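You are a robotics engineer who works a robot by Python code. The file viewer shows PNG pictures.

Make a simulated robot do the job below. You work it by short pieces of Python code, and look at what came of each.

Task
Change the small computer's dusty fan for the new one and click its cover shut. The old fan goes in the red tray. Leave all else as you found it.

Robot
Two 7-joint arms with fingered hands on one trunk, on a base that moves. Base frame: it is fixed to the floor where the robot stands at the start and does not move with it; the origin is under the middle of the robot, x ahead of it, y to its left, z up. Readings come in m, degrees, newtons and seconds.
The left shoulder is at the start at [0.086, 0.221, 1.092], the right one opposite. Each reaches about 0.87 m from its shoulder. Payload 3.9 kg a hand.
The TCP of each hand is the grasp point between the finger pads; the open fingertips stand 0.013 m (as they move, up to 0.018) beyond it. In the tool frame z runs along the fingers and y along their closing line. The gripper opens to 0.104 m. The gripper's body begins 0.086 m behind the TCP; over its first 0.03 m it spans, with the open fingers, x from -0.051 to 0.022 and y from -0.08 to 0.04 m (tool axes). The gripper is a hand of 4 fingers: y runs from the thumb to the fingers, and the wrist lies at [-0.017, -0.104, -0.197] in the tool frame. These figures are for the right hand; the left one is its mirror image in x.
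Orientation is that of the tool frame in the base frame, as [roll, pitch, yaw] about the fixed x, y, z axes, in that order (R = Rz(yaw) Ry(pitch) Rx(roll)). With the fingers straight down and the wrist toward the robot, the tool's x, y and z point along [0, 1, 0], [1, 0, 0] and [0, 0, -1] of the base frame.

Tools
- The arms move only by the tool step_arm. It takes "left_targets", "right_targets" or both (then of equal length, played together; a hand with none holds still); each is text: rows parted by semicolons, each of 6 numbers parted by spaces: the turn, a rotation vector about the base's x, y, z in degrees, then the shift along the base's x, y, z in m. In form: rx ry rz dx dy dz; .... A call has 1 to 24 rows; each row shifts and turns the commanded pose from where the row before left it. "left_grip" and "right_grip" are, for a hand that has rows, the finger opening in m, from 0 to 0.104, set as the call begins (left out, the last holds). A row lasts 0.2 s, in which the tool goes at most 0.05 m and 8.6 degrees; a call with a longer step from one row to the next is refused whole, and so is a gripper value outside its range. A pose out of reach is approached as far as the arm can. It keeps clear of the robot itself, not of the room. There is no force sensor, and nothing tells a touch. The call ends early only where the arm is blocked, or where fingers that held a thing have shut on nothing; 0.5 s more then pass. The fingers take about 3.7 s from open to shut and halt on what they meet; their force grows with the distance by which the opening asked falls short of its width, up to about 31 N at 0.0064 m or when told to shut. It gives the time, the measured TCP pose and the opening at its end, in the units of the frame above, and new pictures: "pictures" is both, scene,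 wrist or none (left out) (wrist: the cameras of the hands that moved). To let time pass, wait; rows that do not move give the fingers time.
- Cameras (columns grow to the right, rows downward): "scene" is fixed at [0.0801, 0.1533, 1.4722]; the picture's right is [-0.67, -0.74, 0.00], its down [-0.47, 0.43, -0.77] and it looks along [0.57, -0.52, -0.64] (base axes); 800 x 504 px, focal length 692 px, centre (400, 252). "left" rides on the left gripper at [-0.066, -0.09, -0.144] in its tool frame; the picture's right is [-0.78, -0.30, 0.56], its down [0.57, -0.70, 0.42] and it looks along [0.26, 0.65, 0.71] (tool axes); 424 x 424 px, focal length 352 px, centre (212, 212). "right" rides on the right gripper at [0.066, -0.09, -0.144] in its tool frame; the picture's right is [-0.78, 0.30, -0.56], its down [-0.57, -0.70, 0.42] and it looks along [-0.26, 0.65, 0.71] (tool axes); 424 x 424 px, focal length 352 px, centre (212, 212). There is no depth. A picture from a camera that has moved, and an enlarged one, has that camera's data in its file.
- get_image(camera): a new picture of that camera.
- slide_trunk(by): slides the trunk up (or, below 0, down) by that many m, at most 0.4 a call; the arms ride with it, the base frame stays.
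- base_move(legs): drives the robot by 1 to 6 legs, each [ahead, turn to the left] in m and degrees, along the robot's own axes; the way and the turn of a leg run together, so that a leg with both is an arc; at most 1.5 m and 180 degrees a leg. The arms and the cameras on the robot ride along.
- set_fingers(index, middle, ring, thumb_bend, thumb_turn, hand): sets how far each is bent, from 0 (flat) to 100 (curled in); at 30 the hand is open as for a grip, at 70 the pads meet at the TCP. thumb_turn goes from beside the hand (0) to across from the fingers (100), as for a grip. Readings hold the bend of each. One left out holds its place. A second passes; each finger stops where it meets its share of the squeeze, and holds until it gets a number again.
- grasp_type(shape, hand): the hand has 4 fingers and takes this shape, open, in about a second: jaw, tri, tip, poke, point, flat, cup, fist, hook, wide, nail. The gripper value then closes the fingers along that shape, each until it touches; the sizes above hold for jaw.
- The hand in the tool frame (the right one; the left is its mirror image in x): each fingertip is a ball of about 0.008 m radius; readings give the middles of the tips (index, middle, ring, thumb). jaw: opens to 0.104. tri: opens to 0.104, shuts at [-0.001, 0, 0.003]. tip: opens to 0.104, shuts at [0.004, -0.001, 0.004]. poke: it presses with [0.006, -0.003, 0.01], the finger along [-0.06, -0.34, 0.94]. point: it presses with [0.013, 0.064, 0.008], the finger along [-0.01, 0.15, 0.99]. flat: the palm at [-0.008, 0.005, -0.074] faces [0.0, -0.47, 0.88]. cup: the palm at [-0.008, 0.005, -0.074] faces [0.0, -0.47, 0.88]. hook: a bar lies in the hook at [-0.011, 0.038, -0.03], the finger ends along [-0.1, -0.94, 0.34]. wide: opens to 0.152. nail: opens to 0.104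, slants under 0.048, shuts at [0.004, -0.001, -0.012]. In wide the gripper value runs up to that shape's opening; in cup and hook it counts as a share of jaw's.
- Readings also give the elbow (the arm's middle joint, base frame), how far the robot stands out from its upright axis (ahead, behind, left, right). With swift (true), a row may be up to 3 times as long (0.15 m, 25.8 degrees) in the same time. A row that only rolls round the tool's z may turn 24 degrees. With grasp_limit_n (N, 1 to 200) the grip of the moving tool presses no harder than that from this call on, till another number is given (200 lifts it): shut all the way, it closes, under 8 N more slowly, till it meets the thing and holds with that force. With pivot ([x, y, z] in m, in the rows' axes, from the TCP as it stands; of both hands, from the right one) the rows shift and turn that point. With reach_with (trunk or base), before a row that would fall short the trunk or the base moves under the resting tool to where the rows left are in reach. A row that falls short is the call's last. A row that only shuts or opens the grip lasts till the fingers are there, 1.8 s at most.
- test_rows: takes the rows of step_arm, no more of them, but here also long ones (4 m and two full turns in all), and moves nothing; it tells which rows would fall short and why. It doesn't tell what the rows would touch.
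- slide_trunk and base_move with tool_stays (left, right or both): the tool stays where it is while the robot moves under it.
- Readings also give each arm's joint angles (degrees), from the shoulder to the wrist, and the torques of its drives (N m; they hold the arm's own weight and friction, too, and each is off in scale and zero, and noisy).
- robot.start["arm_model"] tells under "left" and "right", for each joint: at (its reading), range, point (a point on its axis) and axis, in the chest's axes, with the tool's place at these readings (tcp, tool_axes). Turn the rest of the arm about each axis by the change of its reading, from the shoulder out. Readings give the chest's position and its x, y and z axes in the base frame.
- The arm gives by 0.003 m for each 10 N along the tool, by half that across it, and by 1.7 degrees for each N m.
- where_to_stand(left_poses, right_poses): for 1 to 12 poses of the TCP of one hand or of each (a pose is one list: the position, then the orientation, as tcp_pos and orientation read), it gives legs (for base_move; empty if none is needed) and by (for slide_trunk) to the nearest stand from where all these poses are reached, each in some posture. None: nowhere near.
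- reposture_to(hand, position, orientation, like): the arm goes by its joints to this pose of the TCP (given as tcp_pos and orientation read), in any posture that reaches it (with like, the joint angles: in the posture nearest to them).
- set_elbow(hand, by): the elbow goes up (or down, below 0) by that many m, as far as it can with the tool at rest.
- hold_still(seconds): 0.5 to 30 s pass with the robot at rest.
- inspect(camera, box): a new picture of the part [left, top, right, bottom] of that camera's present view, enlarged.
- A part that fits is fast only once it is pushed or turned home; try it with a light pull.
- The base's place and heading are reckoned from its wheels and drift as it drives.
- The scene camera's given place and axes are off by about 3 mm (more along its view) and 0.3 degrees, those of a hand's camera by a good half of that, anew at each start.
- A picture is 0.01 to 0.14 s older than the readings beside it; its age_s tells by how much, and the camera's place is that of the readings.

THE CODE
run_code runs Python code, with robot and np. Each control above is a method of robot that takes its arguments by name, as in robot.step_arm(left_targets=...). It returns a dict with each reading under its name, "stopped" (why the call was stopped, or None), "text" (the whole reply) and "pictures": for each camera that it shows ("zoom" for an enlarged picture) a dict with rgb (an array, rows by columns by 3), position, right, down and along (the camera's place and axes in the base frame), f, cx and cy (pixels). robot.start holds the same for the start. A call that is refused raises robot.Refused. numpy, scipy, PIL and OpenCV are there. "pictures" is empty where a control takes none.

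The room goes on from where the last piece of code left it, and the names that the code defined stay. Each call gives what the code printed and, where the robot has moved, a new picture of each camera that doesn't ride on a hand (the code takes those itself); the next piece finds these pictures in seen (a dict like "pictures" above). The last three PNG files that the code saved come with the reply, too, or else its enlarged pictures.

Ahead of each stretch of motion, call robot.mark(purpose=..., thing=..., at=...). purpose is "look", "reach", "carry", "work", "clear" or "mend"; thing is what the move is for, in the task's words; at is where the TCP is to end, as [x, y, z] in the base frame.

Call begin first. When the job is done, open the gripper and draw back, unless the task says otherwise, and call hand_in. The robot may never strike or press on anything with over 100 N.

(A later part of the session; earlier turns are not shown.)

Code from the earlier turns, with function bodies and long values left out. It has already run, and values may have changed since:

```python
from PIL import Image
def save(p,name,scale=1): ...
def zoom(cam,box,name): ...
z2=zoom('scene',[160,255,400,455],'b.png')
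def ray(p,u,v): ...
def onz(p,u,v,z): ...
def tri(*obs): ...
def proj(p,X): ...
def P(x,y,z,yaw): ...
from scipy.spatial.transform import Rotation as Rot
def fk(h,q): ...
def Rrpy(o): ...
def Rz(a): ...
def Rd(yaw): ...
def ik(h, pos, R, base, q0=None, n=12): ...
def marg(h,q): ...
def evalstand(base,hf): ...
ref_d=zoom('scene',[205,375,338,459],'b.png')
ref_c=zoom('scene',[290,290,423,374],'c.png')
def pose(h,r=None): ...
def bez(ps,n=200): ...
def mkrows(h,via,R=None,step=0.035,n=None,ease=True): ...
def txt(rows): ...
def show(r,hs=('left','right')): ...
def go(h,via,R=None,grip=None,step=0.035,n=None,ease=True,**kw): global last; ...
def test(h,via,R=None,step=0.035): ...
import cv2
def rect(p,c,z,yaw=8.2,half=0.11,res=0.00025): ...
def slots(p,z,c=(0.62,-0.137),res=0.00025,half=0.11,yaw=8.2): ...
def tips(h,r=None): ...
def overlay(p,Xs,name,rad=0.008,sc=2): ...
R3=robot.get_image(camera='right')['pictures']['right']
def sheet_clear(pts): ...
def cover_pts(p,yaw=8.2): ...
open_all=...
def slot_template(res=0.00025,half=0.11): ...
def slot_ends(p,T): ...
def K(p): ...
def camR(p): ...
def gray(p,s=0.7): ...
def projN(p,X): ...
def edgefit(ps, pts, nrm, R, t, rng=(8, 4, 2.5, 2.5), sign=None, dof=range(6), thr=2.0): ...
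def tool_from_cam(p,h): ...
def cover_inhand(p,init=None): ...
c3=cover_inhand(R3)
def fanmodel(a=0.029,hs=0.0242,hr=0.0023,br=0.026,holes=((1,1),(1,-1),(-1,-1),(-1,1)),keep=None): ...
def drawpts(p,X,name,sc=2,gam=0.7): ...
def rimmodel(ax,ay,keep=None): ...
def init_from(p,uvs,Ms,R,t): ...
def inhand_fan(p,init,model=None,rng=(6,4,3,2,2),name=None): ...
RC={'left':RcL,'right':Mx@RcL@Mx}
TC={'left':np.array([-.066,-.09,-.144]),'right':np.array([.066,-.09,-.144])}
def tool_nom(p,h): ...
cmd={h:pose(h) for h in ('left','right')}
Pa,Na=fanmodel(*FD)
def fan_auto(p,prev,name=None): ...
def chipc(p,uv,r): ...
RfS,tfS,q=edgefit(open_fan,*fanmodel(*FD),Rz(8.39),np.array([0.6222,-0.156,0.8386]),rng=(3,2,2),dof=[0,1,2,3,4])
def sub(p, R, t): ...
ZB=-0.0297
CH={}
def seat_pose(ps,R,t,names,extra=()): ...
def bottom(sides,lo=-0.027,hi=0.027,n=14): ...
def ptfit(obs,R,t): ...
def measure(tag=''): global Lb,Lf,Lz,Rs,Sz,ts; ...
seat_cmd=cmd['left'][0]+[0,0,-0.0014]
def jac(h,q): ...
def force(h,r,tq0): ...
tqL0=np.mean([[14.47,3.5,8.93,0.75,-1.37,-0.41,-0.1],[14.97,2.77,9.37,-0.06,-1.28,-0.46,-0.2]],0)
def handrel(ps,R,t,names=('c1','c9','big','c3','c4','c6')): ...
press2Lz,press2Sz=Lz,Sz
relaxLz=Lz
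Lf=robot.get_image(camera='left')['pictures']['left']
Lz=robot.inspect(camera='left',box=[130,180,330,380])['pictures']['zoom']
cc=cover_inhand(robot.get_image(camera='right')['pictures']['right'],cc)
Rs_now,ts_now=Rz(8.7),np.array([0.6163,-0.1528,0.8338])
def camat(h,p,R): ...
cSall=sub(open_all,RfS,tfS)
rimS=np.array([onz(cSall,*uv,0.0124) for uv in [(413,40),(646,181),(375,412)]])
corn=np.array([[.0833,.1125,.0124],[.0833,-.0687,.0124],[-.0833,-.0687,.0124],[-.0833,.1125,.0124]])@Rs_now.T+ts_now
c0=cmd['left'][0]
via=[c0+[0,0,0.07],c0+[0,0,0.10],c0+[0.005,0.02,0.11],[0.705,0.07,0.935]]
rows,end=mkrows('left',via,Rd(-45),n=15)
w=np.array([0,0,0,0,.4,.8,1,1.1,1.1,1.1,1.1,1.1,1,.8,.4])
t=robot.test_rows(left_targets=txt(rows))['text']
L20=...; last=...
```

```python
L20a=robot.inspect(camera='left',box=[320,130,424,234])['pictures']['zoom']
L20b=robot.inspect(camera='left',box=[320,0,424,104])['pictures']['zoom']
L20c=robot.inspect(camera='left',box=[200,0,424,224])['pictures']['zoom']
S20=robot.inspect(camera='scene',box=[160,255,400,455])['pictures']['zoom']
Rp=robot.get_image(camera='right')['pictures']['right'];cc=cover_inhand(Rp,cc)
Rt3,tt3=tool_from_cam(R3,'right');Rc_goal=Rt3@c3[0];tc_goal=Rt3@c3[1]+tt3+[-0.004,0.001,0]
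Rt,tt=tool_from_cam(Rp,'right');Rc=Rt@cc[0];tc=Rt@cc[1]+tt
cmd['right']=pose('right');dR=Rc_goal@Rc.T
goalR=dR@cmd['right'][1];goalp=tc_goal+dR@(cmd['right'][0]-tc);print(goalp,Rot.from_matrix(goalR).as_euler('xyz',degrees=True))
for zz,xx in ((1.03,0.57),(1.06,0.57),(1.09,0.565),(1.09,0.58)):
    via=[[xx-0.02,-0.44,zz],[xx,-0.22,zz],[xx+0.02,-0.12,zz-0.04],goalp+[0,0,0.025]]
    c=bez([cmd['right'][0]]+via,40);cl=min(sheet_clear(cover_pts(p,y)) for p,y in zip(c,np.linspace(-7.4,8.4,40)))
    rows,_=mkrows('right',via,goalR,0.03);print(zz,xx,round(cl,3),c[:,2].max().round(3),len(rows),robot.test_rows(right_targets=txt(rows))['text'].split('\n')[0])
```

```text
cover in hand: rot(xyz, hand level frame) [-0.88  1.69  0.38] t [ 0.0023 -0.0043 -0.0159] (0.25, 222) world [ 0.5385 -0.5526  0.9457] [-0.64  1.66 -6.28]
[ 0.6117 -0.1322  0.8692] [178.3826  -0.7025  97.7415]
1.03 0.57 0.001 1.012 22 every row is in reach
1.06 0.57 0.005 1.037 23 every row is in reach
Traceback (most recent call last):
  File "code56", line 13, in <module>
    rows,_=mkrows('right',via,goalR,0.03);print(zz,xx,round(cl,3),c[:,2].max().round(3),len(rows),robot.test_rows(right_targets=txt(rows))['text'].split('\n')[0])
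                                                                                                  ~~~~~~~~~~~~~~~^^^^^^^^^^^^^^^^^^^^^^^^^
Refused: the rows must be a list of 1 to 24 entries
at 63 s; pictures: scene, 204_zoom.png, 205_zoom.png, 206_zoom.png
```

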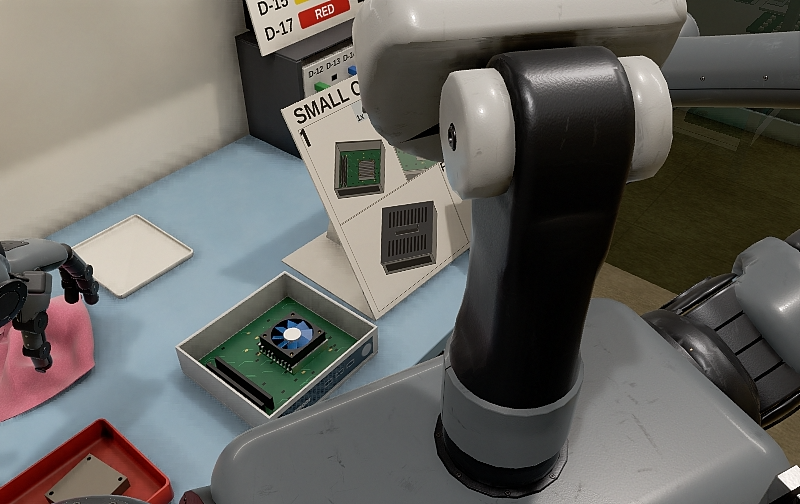

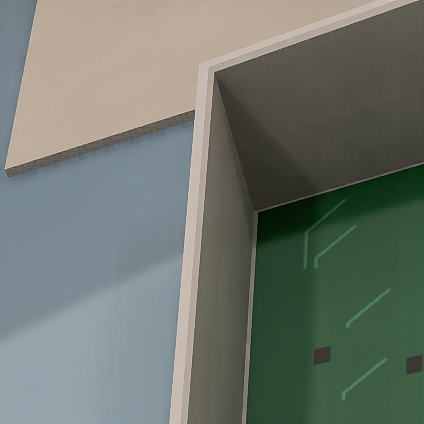

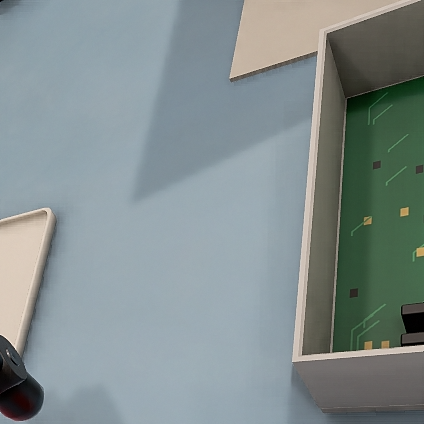

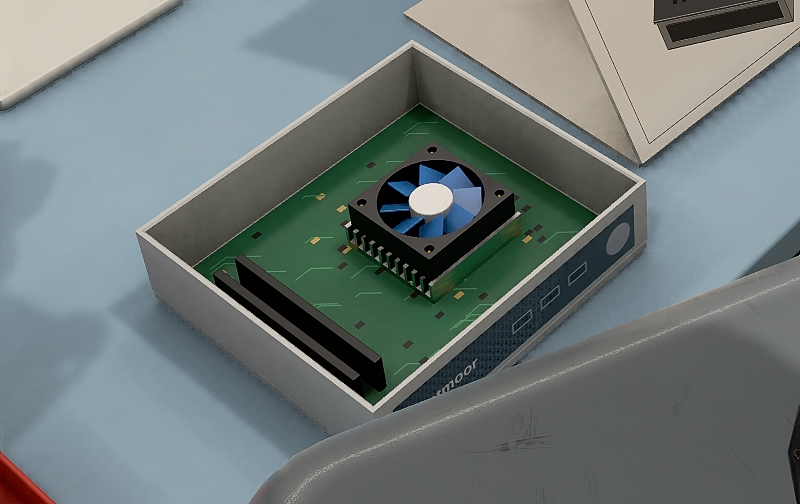

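```python
cands=[]
for zz in (0.99,1.03,1.07):
  for xx in (0.52,0.54):
    via=[[xx+0.01,-0.42,zz],[xx,-0.18,zz],[xx-0.01,-0.12,zz],[xx+0.03,-0.12,zz-0.04],goalp+[0,0,0.025]]
    c=bez([cmd['right'][0]]+via,60);s=np.r_[0,np.cumsum(np.linalg.norm(np.diff(c,axis=0),axis=1))]
    cl=min(sheet_clear(cover_pts(p+[0.003,-0.004,0],-6.5+15*u/s[-1])) for p,u in zip(c,s))
    rows,_=mkrows('right',via,goalR,n=22);t=robot.test_rows(right_targets=txt(rows)+'; 0 0 0 0 0 -0.04')['text'].split('\n')[0]
    print(zz,xx,round(cl,3),c[:,2].max().round(3),t[:150]);cands.append(via)
```

```text
0.99 0.52 0.037 0.984 right hand would fall short: row 8, 9, 10, 11, 12, 13, 14, 15 (row 8: joint 2, 4 at its end (1 is at the shoulder); short by 0.007 m and 0.0 degrees; 
0.99 0.54 0.023 0.984 right hand would fall short: row 10, 11, 12, 13, 14 (row 10: joint 2, 4 at its end (1 is at the shoulder); short by 0.029 m and 1.0 degrees; another p
1.03 0.52 0.037 1.02 right hand would fall short: row 9, 10, 11, 12, 13, 14, 15 (row 9: joint 2, 4 at its end (1 is at the shoulder); short by 0.018 m and 0.0 degrees; ano
1.03 0.54 0.037 1.02 right hand would fall short: row 17, 18, 19, 20, 21, 22, 23 (row 17: joint 2 at its end (1 is at the shoulder); short by 0.008 m and 0.0 degrees; anot
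1.07 0.52 0.037 1.057 right hand would fall short: row 12, 18, 19, 20, 21, 22, 23 (row 12: joint 2, 4 at its end (1 is at the shoulder); short by 0.012 m and 0.0 degrees; a
1.07 0.54 0.037 1.057 right hand would fall short: row 17, 18, 19, 20, 21, 22, 23 (row 17: joint 1, 2 at its end (1 is at the shoulder); short by 0.017 m and 0.0 degrees; a
at 63 s; pictures: scene
```

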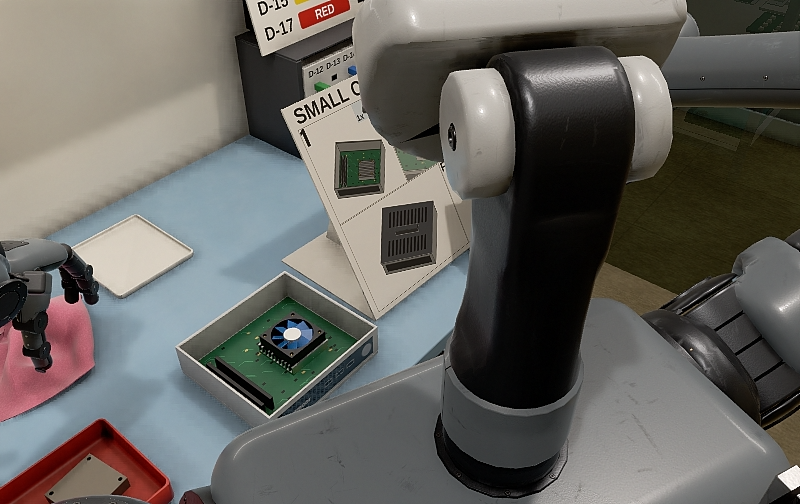

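```python
cands=[]
for zz in (1.04,1.07,1.10):
  for xx in (0.555,0.57,0.585):
    via=[[xx-0.015,-0.45,zz-0.01],[xx,-0.28,zz],[xx,-0.17,zz],[xx,-0.11,zz],[xx+0.02,-0.12,zz-0.05],goalp+[0,0,0.025]]
    c=bez([cmd['right'][0]]+via,60);s=np.r_[0,np.cumsum(np.linalg.norm(np.diff(c,axis=0),axis=1))]
    cl=min(sheet_clear(cover_pts(p+[0.003,-0.004,0],-6.5+15*u/s[-1])) for p,u in zip(c,s))
    rows,_=mkrows('right',via,goalR,n=22);t=robot.test_rows(right_targets=txt(rows)+'; 0 0 0 0 0 -0.04')['text'].split('\n')[0]
    print(len(cands),zz,xx,round(cl,3),c[:,2].max().round(3),t[:150]);cands.append(via)
```

```text
0 1.04 0.555 0.035 1.032 every row is in reach
1 1.04 0.57 0.023 1.032 every row is in reach
2 1.04 0.585 0.012 1.032 every row is in reach
3 1.07 0.555 0.037 1.061 every row is in reach
4 1.07 0.57 0.034 1.061 every row is in reach
5 1.07 0.585 0.023 1.061 every row is in reach
6 1.1 0.555 0.037 1.09 every row is in reach
7 1.1 0.57 0.037 1.09 every row is in reach
8 1.1 0.585 0.034 1.09 every row is in reach
at 63 s; pictures: scene
```

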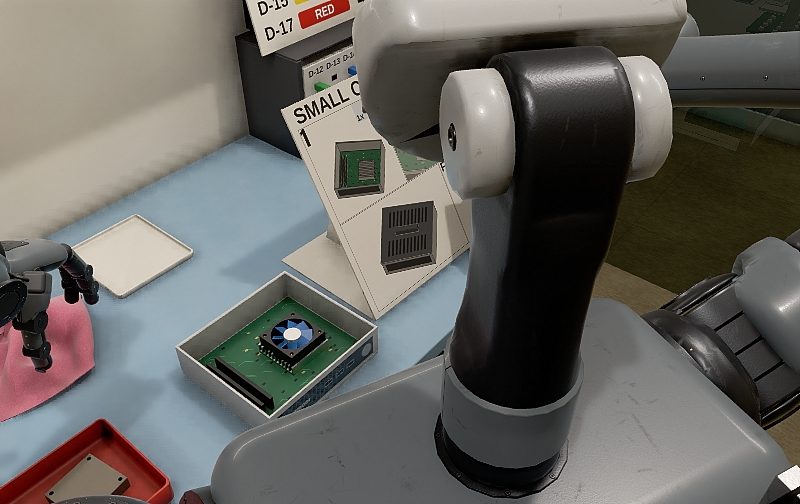

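```python
via=list((np.array(cands[3])+np.array(cands[4]))/2)
rows,_=mkrows('right',via,goalR,n=22);t=robot.test_rows(right_targets=txt(rows)+'; 0 0 0 0 0 -0.04')['text'];print(t)
if 'every row' in t:
    robot.mark(purpose='carry',thing="the computer's cover",at=list(goalp))
    go('right',via,goalR,n=22)
    R21=robot.get_image(camera='right')['pictures']['right'];save(R21,'r.png',2);cc=cover_inhand(R21,cc)
    L21=robot.get_image(camera='left')['pictures']['left'];save(L21,'l.png',2)
    S21=zoom('scene',[160,255,400,455],'a.png')
```

```text
every row is in reach
right fingertips at the last pose, as now bent (base frame): [[0.623, -0.121, 0.85], [0.626, -0.14, 0.851], [0.61, -0.162, 0.917], [0.601, -0.132, 0.851]]
t 68.8 stopped None chest [0.1539, -0.0196, 1.0842]
right [0.6124, -0.1326, 0.892] [178.4, -0.6, 97.7] w 0.0086 
  q [63.3, 53.1, -67.2, 135.3, 41.4, -79.0, 73.1] tq [14.32, 3.67, 9.5, 2.56, -1.45, 0.31, 0.27] 
  bend [67.0, 68.0, 100.0, 65.0, 100.0] tips [[0.0079, 0.0115, 0.0035], [-0.0108, 0.0117, 0.0027], [-0.029, -0.0054, -0.0638], [-0.0003, -0.0124, 0.0019]] elbow [0.3545, -0.4785, 1.0402]
  cmd [ 0.6117 -0.1322  0.8942]
cover in hand: rot(xyz, hand level frame) [-1.08  1.77 -0.55] t [ 0.0023 -0.0041 -0.0159] (0.13, 224) world [ 0.6162 -0.1351  0.877 ] [-0.47  0.04  7.36]
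at 69 s; pictures: scene, r.png, l.png, a.png
```

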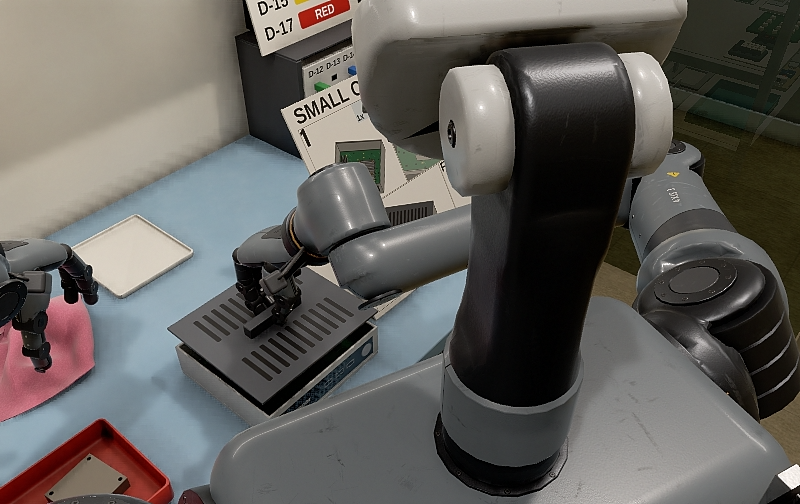

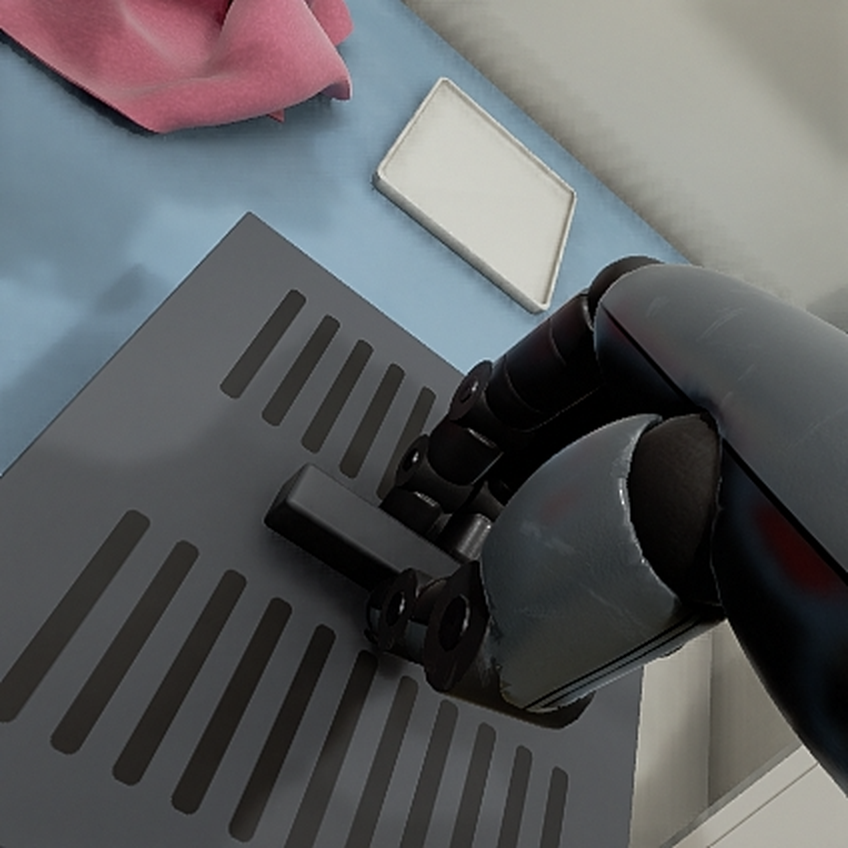

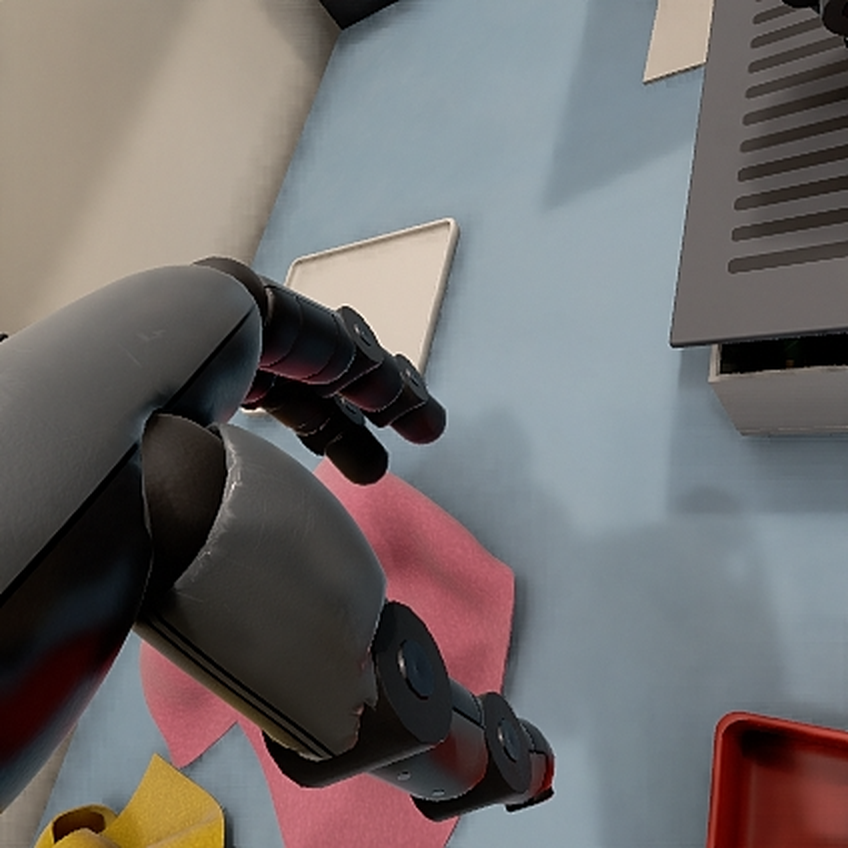

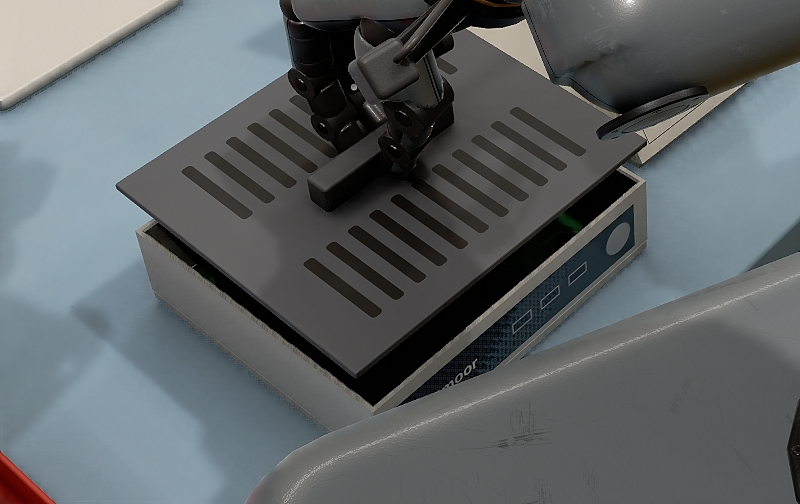

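```python
def slotmodel(sel):
    P_=[];N_=[]
    for sx in (1,-1):
        for k in range(-5,6):
            y=k*0.013
            for x in np.linspace(0.025,0.065,8):
                for s in (1,-1): P_.append([sx*x,y+s*0.003,0]);N_.append([0,s,0])
            for dy in (-.0007,0,.0007):
                P_+=[[sx*0.0692,y+dy,0],[sx*0.0207,y+dy,0]];N_+=[[sx,0,0],[-sx,0,0]]
    P_=np.array(P_);N_=np.array(N_,float);k=sel(P_);return P_[k],N_[k]
Mall=slotmodel(lambda P:P[:,0]<9)
for zc in (0.0149,0.0154,0.0159):
    Rc0,tc0,q=edgefit(sub(z2,RfS,tfS),*Mall,np.eye(3),np.array([0,0.0218,zc]),rng=(4,3,2),sign=1,dof=[0,1,2,3,4]);print('shut',tc0,Rot.from_matrix(Rc0).as_rotvec(degrees=True),q)
Mr=rimmodel(0.0836,0.0904)
Rr,tr,q=edgefit(sub(S20,RfS,tfS),*Mr,np.eye(3),np.array([-0.0003,0.0218,0.0124]),rng=(2.5,2,2),sign=-1,dof=[0,1,2,3,4]);print('rim',tr,Rot.from_matrix(Rr).as_rotvec(degrees=True),q)
Rc0,tc0,q=edgefit(sub(z2,RfS,tfS),*Mall,np.eye(3),np.array([0,0.0218,0.0154]),rng=(4,3,2),sign=1,dof=[0,1,2,3,4])
cS20=sub(S20,RfS,tfS)
CH['c12']=onz(cS20,*chipc(S20,(256,235),6),ZB)
pts=[(L20,tr+[.0836,.0904,0],(709/2,381/2),1),(L20b,tr+[.0836,-.0904,0],(199.5,65),.4)]
for k,uv in (('c2',(797,174)),('y2',(827,224)),('c12',(774,310))): pts.append((L20,CH[k],chipc(L20,np.array(uv)/2,5),2))
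RsL,tsL=ptfit(pts,Rs_now,ts_now);print(tsL,Rot.from_matrix(RsL).as_rotvec(degrees=True))
MrL=rimmodel(0.0836,0.0904,keep=lambda P:P[:,0]>0.03)
drawpts(sub(L20c,RsL,tsL),MrL[0]@Rr.T+tr,'a.png')
def shift(p,q,box):
    x0,y0,x1,y1=box;a=gray(p)[y0:y1,x0:x1];b=gray(q)[y0:y1,x0:x1];W=np.eye(2,3,dtype='f4')
    return cv2.findTransformECC(a,b,W,cv2.MOTION_TRANSLATION)[1][:,2]
print(shift(L20,L21,(345,192,420,225)),shift(L20,L21,(200,100,240,150)),shift(L20,L21,(345,345,420,420)))
```

```text
shut [0.0013 0.0211 0.0149] [-0.1331  0.3069 -0.1293] (0.13, 484)
shut [0.0009 0.0214 0.0154] [-0.0957  0.3473 -0.1392] (0.13, 484)
shut [0.0005 0.0217 0.0159] [-0.0597  0.3813 -0.1472] (0.13, 484)
rim [-0.0001  0.0223  0.0124] [-0.3214 -0.0902 -0.1369] (0.23, 200)
[-0.  -0.  -0.1 -0.1  0.2  0.1 -0.2  0.1  0.1 -0.1]
[ 0.6182 -0.1555  0.834 ] [ 0.4035 -0.2606  8.8571]
[ 1.4125 -0.0415] [ 0.146  -0.6577] [-0.2817 -0.313 ]
at 69 s; pictures: a.png
```

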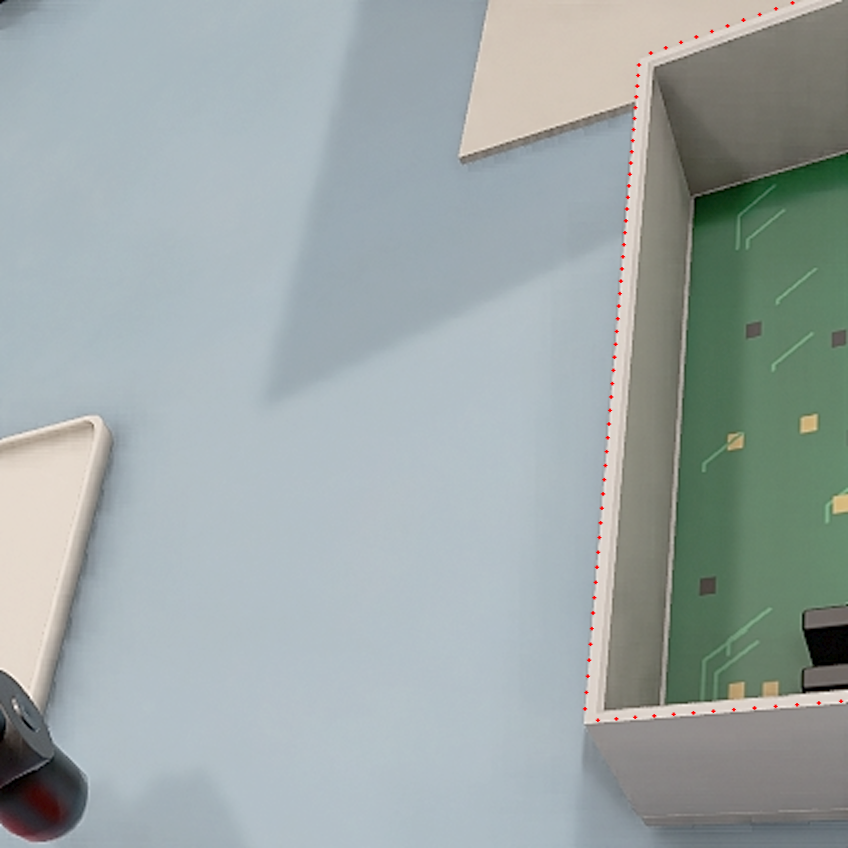

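```python
Rc0,tc0,q=edgefit(sub(z2,RfS,tfS),*Mall,np.eye(3),np.array([0,0.0218,0.0164]),rng=(4,3,2),sign=1,dof=[0,1,2,3,4]);print(tc0)
cL20=sub(L20,RsL,tsL)
Mv=slotmodel(lambda P:((P[:,0]>0)&(P[:,1]>0.02))|((P[:,0]<0)&((P[:,0]<-0.035)|(P[:,1]>0.015))))
def cover_rel(R,t,draw=True):
    global Lc,Sc,Lcz
    Lc=robot.get_image(camera='left')['pictures']['left'];Lcz=robot.inspect(camera='left',box=[200,0,424,224])['pictures']['zoom']
    Sc=robot.inspect(camera='scene',box=[160,255,400,455])['pictures']['zoom']
    sh=(shift(L20,Lc,(200,100,240,150))+shift(L20,Lc,(345,345,420,420)))/2
    pl=dict(cL20);k=Lcz['f']/Lc['f'];pl.update(rgb=Lcz['rgb'],f=Lcz['f'],cx=Lcz['cx']+k*sh[0],cy=Lcz['cy']+k*sh[1])
    ps=sub(Sc,RfS,tfS)
    R,t,q=edgefit(ps,*Mv,R,t,rng=(8,6,3),sign=1,dof=[2,3,4])
    R,t,q=edgefit([ps,pl],*Mv,R,t,rng=(5,4,3,2,2),sign=1)
    print('cover rel shut',t-tc0,Rot.from_matrix(R@Rc0.T).as_rotvec(degrees=True).round(2),q,'shift',sh)
    if draw: drawpts(pl,Mv[0]@R.T+t,'a.png');drawpts(ps,Mv[0]@R.T+t,'b.png',sc=1.5)
    return R,t
Ri,ti=init_from(sub(S21,RfS,tfS),[(185,167),(378,316),(583,154)],[[.0692,.065,0],[-.0692,.065,0],[-.0692,-.065,0]],Rc0,tc0+[0,0,.024])
o=sub(S21,RfS,tfS)['position'];ti=o+(ti-o)*(tc0[2]+0.024-o[2])/(ti[2]-o[2])
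Rk,tk=cover_rel(Ri,ti)
```

```text
[0.0001 0.022  0.0164]
cover rel shut [ 0.0032 -0.0007  0.0236] [-0.43 -0.22 -1.09] (0.24, 331) shift [-0.0558 -0.4861]
at 69 s; pictures: a.png, b.png
```

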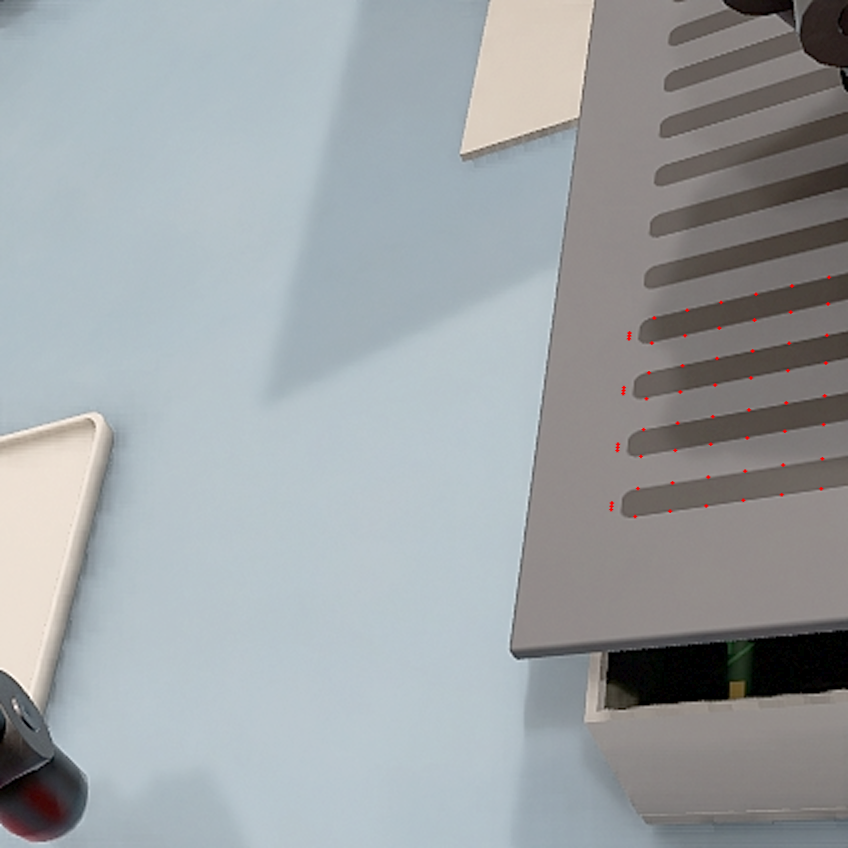

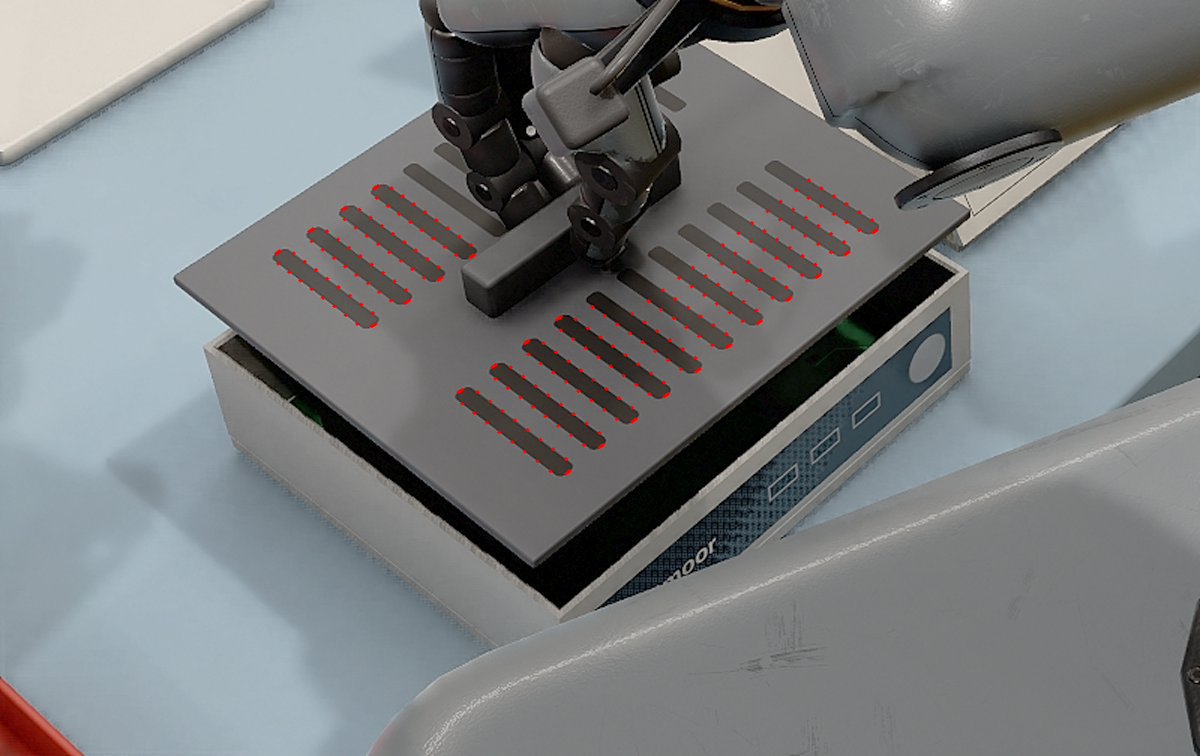

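```python
E=np.array([[0.0692,k*0.013+dy,0] for k in range(1,6) for dy in np.linspace(-.0008,.0008,12)]);Mv=(np.vstack([Mv[0],E]),np.vstack([Mv[1],np.tile([1.,0,0],(len(E),1))]))
Rk,tk=cover_rel(Rk,tk+(o-tk)/np.linalg.norm(o-tk)*0.003)
Rk,tk=cover_rel(Rk,tk)
print(tri((sub(Sc,RfS,tfS),116,184.5),(cL20,670/2,341/2+.5)), 'expected',Rk@[.0853,.0925,0]+tk)
```

```text
cover rel shut [0.001  0.0013 0.0263] [-0.01  0.14 -0.86] (0.25, 462) shift [-0.0583 -0.5006]
cover rel shut [0.001  0.0013 0.0263] [-0.02  0.14 -0.87] (0.24, 462) shift [-0.0623 -0.4751]
(array([0.0885, 0.1132, 0.0413]), [0.0001, 0.0001]) expected [0.088  0.1142 0.0418]
at 69 s; pictures: a.png, b.png
```

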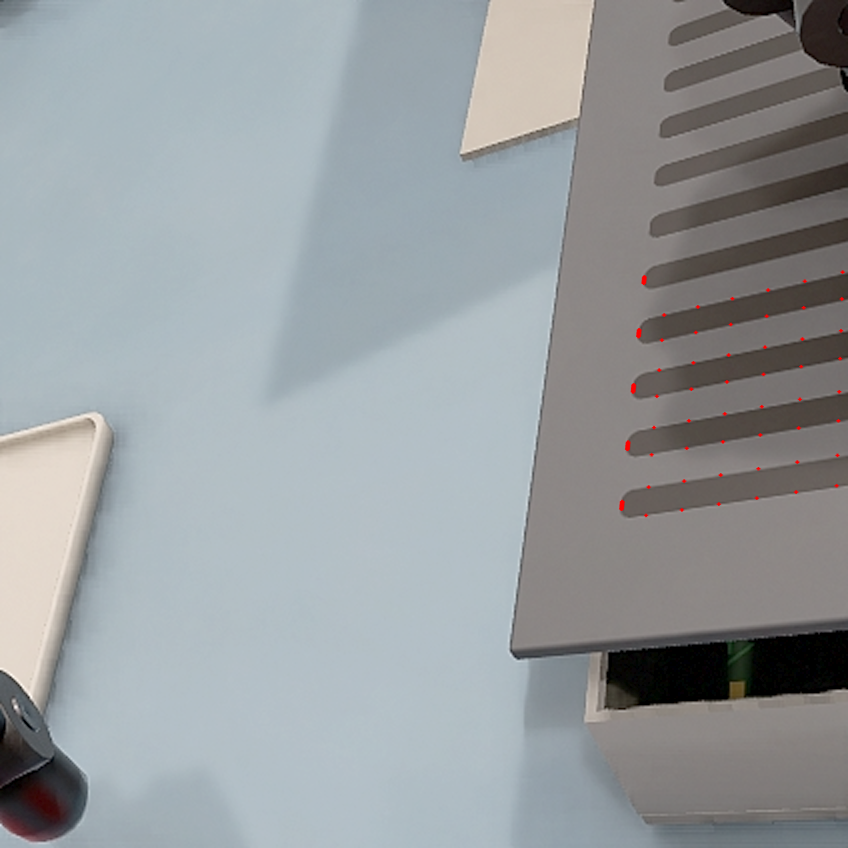

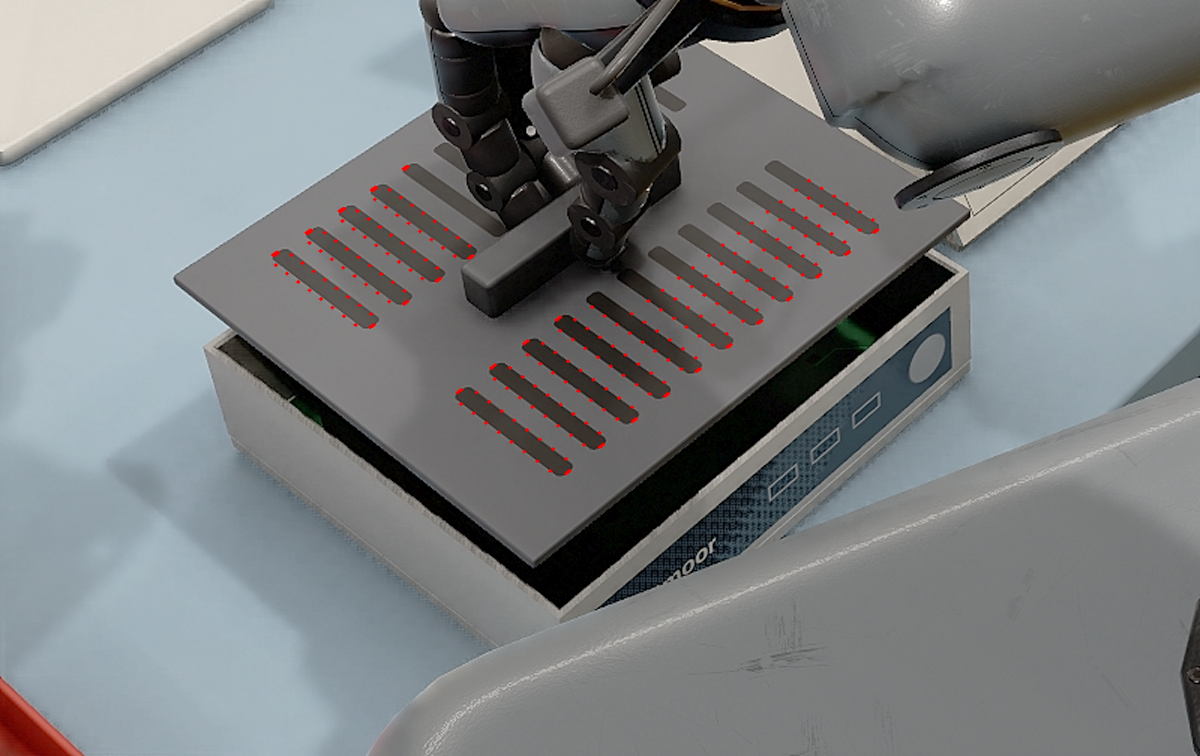

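```python
c0,Rr0=cmd['right'];d=Rz(8.4)@np.array([-0.0015,-0.0008,-0.016])
go('right',[c0+d*[1,1,.4],c0+d],Rz(1.0)@Rr0,n=5)
Rk,tk=cover_rel(Rz(1.0)@Rk,tk+[-0.0015,-0.0008,-0.016]);Rk,tk=cover_rel(Rk,tk)
cc=cover_inhand(robot.get_image(camera='right')['pictures']['right'],cc);tqR0=np.mean([last['right_joint torques'],[14.32,3.67,9.5,2.56,-1.45,0.31,0.27]],0)
p=zoom('left',[320,140,424,244],'c.png')
```

```text
t 70.0 stopped None chest [0.1539, -0.0199, 1.0825]
right [0.6108, -0.1314, 0.8776] [178.4, -0.6, 98.7] w 0.0086 
  q [62.9, 53.5, -69.4, 135.1, 39.7, -76.8, 73.1] tq [14.33, 2.9, 9.64, 2.36, -1.56, 0.28, 0.25] 
  bend [67.0, 68.0, 100.0, 65.0, 100.0] tips [[0.0079, 0.0115, 0.0035], [-0.0108, 0.0117, 0.0027], [-0.029, -0.0054, -0.0638], [-0.0003, -0.0124, 0.0019]] elbow [0.3535, -0.4842, 1.0393]
  cmd [ 0.6104 -0.1332  0.8782]
cover rel shut [-0.0011  0.0017  0.012 ] [ 0.    0.09 -0.22] (0.26, 415) shift [-0.0808 -0.4718]
cover rel shut [-0.0011  0.0017  0.012 ] [ 0.    0.1  -0.23] (0.25, 415) shift [-0.0813 -0.4832]
cover in hand: rot(xyz, hand level frame) [-1.04  1.77 -0.54] t [ 0.0023 -0.0041 -0.0159] (0.13, 224) world [ 0.6142 -0.134   0.8624] [-0.46  0.13  8.28]
at 70 s; pictures: scene, a.png, b.png, c.png
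```

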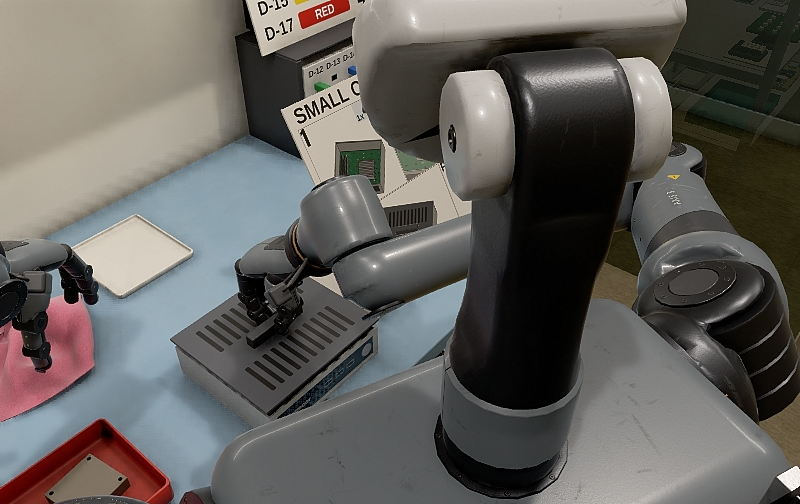

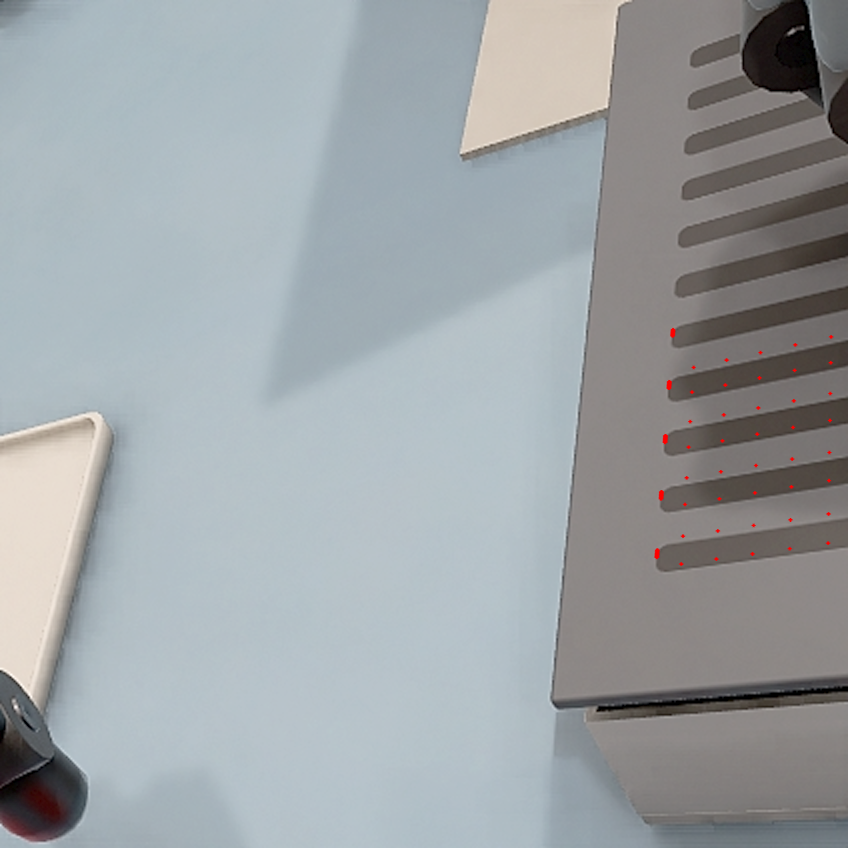

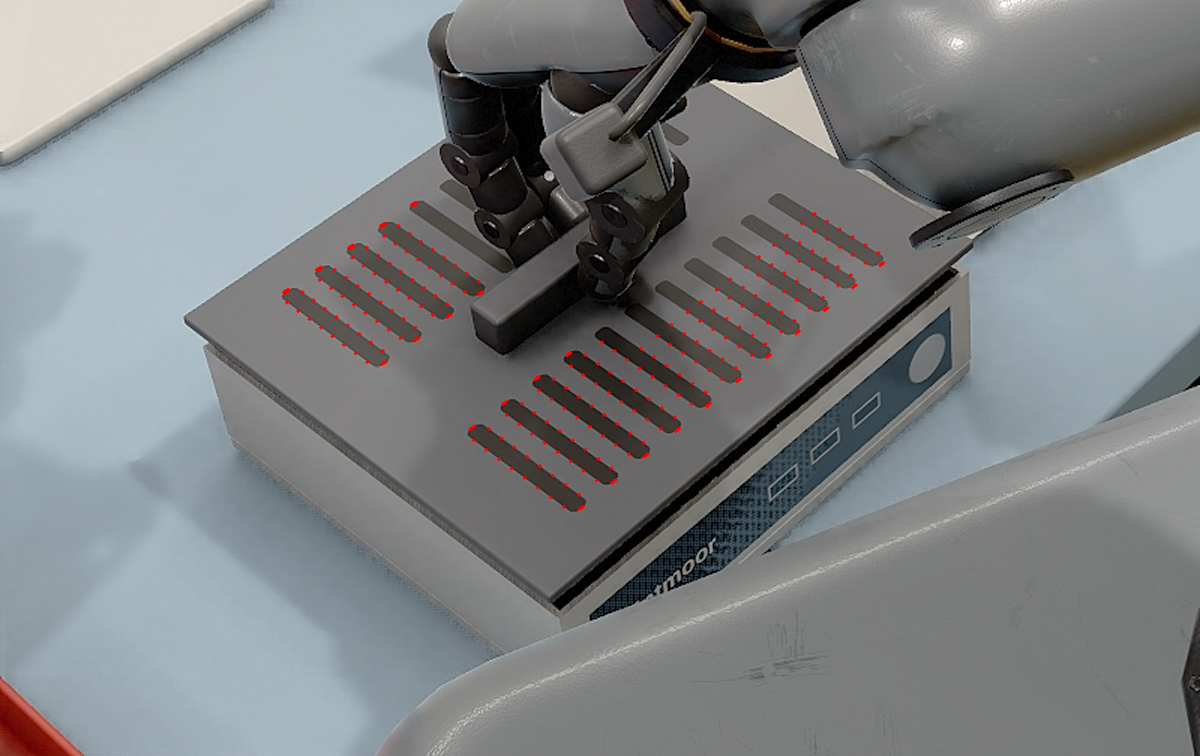

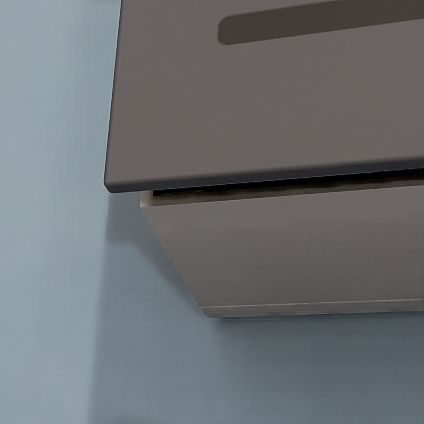

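```python
ps=sub(Sc,RfS,tfS)
pl=dict(cL20);k=Lcz['f']/Lc['f'];pl.update(rgb=Lcz['rgb'],f=Lcz['f'],cx=Lcz['cx']-0.08*k,cy=Lcz['cy']-0.48*k)
Ms_=slotmodel(lambda P:((P[:,0]>0)&(P[:,1]>0.02))|((P[:,0]<0)&((P[:,0]<-0.035)|(P[:,1]>0.015))))
Ml_=slotmodel(lambda P:(P[:,0]>0.035)&(P[:,1]>-0.03))
for dz in (0.008,0.010,0.012):
    t0_=o+(tk-o)*(tc0[2]+dz-o[2])/(tk[2]-o[2])
    R_,t_,q=edgefit(ps,*Ms_,Rc0,t0_,rng=(5,4,3,2),sign=1,dof=[2,3,4]);print(dz,'scene',t_-tc0,Rot.from_matrix(R_@Rc0.T).as_rotvec(degrees=True).round(2),q)
    if dz==0.010: drawpts(pl,Ml_[0]@R_.T+t_,'a.png');drawpts(ps,Ms_[0]@R_.T+t_,'b.png',sc=1.5)
    R2_,t2_,q=edgefit(pl,*Ml_,R_,t_,rng=(7,7,5,3,2),sign=1,dof=[2,3,4]);print('   left',t2_-tc0,Rot.from_matrix(R2_@Rc0.T).as_rotvec(degrees=True).round(2),q)
for i in range(4):
    p=robot.get_image(camera='right')['pictures']['right'];print(p['age_s']);cover_inhand(p,cc)
```

```text
0.008 scene [ 0.0022 -0.0006  0.008 ] [-0.    0.   -0.05] (0.26, 283)
   left [ 0.     -0.0003  0.008 ] [-0.   -0.   -0.13] (0.5, 104)
0.01 scene [0.0007 0.0005 0.01  ] [ 0.   0.  -0.1] (0.24, 283)
   left [-0.0005  0.0013  0.01  ] [-0.    0.   -0.13] (0.26, 104)
0.012 scene [-0.001   0.0017  0.012 ] [ 0.    0.   -0.22] (0.27, 283)
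   left [-0.001   0.0031  0.012 ] [ 0.    0.   -0.14] (0.14, 104)
0.046
cover in hand: rot(xyz, hand level frame) [-1.06  1.78 -0.55] t [ 0.0023 -0.0041 -0.0159] (0.13, 224) world [ 0.6142 -0.134   0.8624] [-0.48  0.14  8.27]
0.046
cover in hand: rot(xyz, hand level frame) [-1.03  1.78 -0.54] t [ 0.0023 -0.0041 -0.0159] (0.13, 224) world [ 0.6142 -0.134   0.8624] [-0.44  0.14  8.27]
0.046
cover in hand: rot(xyz, hand level frame) [-1.05  1.77 -0.54] t [ 0.0023 -0.0041 -0.0159] (0.13, 224) world [ 0.6142 -0.134   0.8624] [-0.46  0.13  8.28]
0.046
cover in hand: rot(xyz, hand level frame) [-1.05  1.78 -0.55] t [ 0.0023 -0.0041 -0.0159] (0.13, 224) world [ 0.6142 -0.134   0.8624] [-0.46  0.14  8.27]
at 70 s; pictures: a.png, b.png
```

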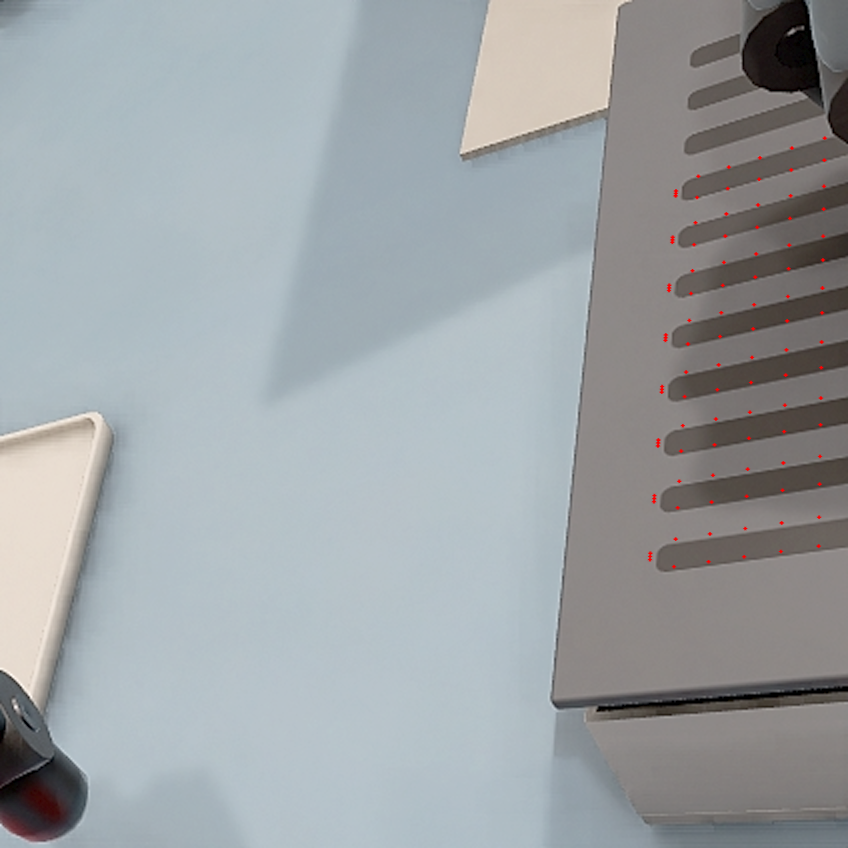

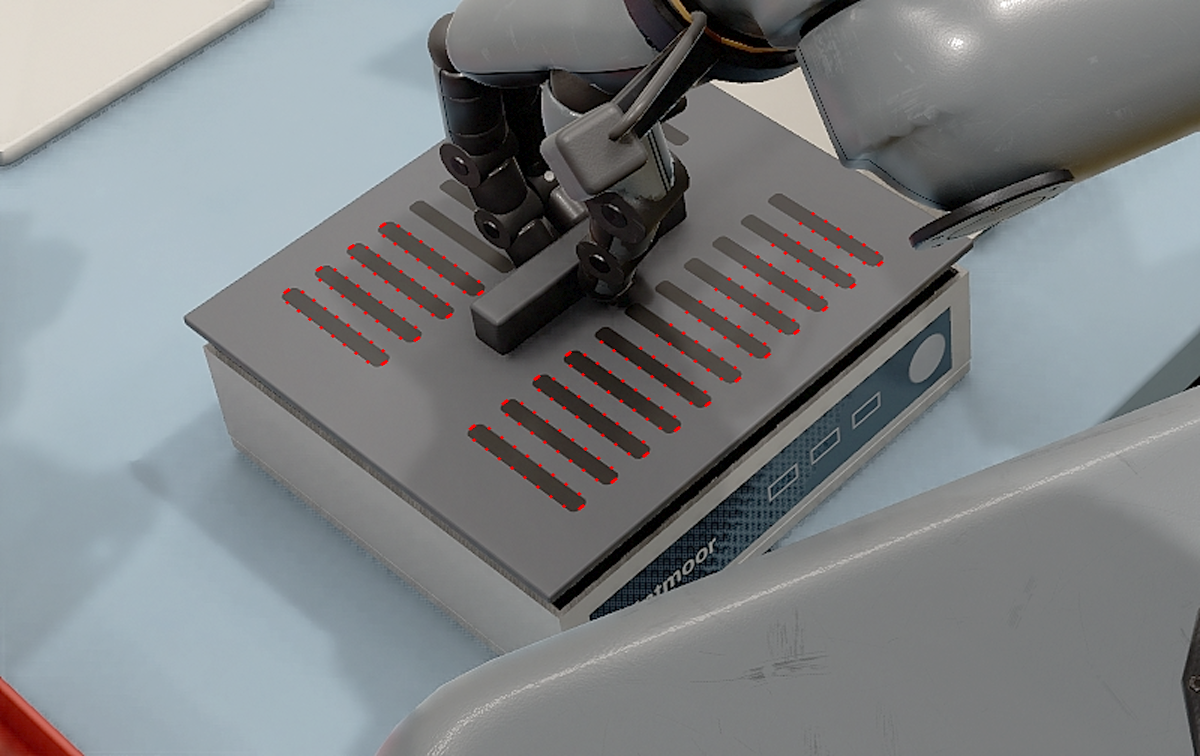

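```python
c0,Rr0=cmd['right'];d=Rz(8.4)@np.array([-0.0001,-0.0009,-0.0105])
go('right',[c0+d*[1,1,.05],c0+d],Rz(0.12)@Rr0,n=6);shut_cmd=cmd['right'][0].copy()
print('force',force('right',last,tqR0))
def cover_check():
    global Sd,Lq,Sc
    Sc=robot.inspect(camera='scene',box=[160,255,400,455])['pictures']['zoom']
    R_,t_,q=edgefit(sub(Sc,RfS,tfS),*Ms_,Rc0,tc0,rng=(8,6,4,3,2),sign=1,dof=[0,1,2,4,5]);print('cover vs shut (x held)',t_-tc0,Rot.from_matrix(R_@Rc0.T).as_rotvec(degrees=True).round(2),q)
    Sd=robot.inspect(camera='scene',box=[205,375,338,459])['pictures']['zoom'];Se=robot.inspect(camera='scene',box=[290,290,423,374])['pictures']['zoom']
    Image.fromarray(np.vstack([np.hstack([ref_d['rgb'][100:320,250:550],Sd['rgb'][100:320,250:550]]),np.hstack([ref_c['rgb'][150:370,300:600],Se['rgb'][150:370,300:600]])])).resize((1200,880),Image.BICUBIC).save('a.png')
    Lq=robot.inspect(camera='left',box=[330,150,410,230])['pictures']['zoom'];save(Lq,'b.png',1.5)
    return cover_inhand(robot.get_image(camera='right')['pictures']['right'],cc)
cc=cover_check()
```

```text
t 71.5 stopped None chest [0.1536, -0.0197, 1.0826]
right [0.6126, -0.1341, 0.8682] [178.4, -0.6, 98.7] w 0.0086 
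  q [61.8, 53.5, -70.3, 134.8, 38.0, -76.0, 73.1] tq [13.98, 3.03, 8.01, 1.9, -1.27, 0.15, 0.21] 
  bend [67.0, 68.0, 100.0, 65.0, 100.0] tips [[0.0079, 0.0115, 0.0035], [-0.0108, 0.0117, 0.0027], [-0.029, -0.0054, -0.0638], [-0.0003, -0.0124, 0.0019]] elbow [0.3514, -0.4786, 1.0334]
  cmd [ 0.6104 -0.1342  0.8677]
force (array([ 0.8094,  0.4349, -2.8254]), np.float64(-2.2372537314769723))
cover vs shut (x held) [ 0.     -0.0003  0.001 ] [ 0.05  0.1  -0.06] (0.24, 283)
cover in hand: rot(xyz, hand level frame) [-0.85  1.86 -0.42] t [ 0.0023 -0.0039 -0.0158] (0.13, 224) world [ 0.6146 -0.1363  0.8525] [-0.3   0.25  8.44]
at 72 s; pictures: scene, a.png, b.png
```

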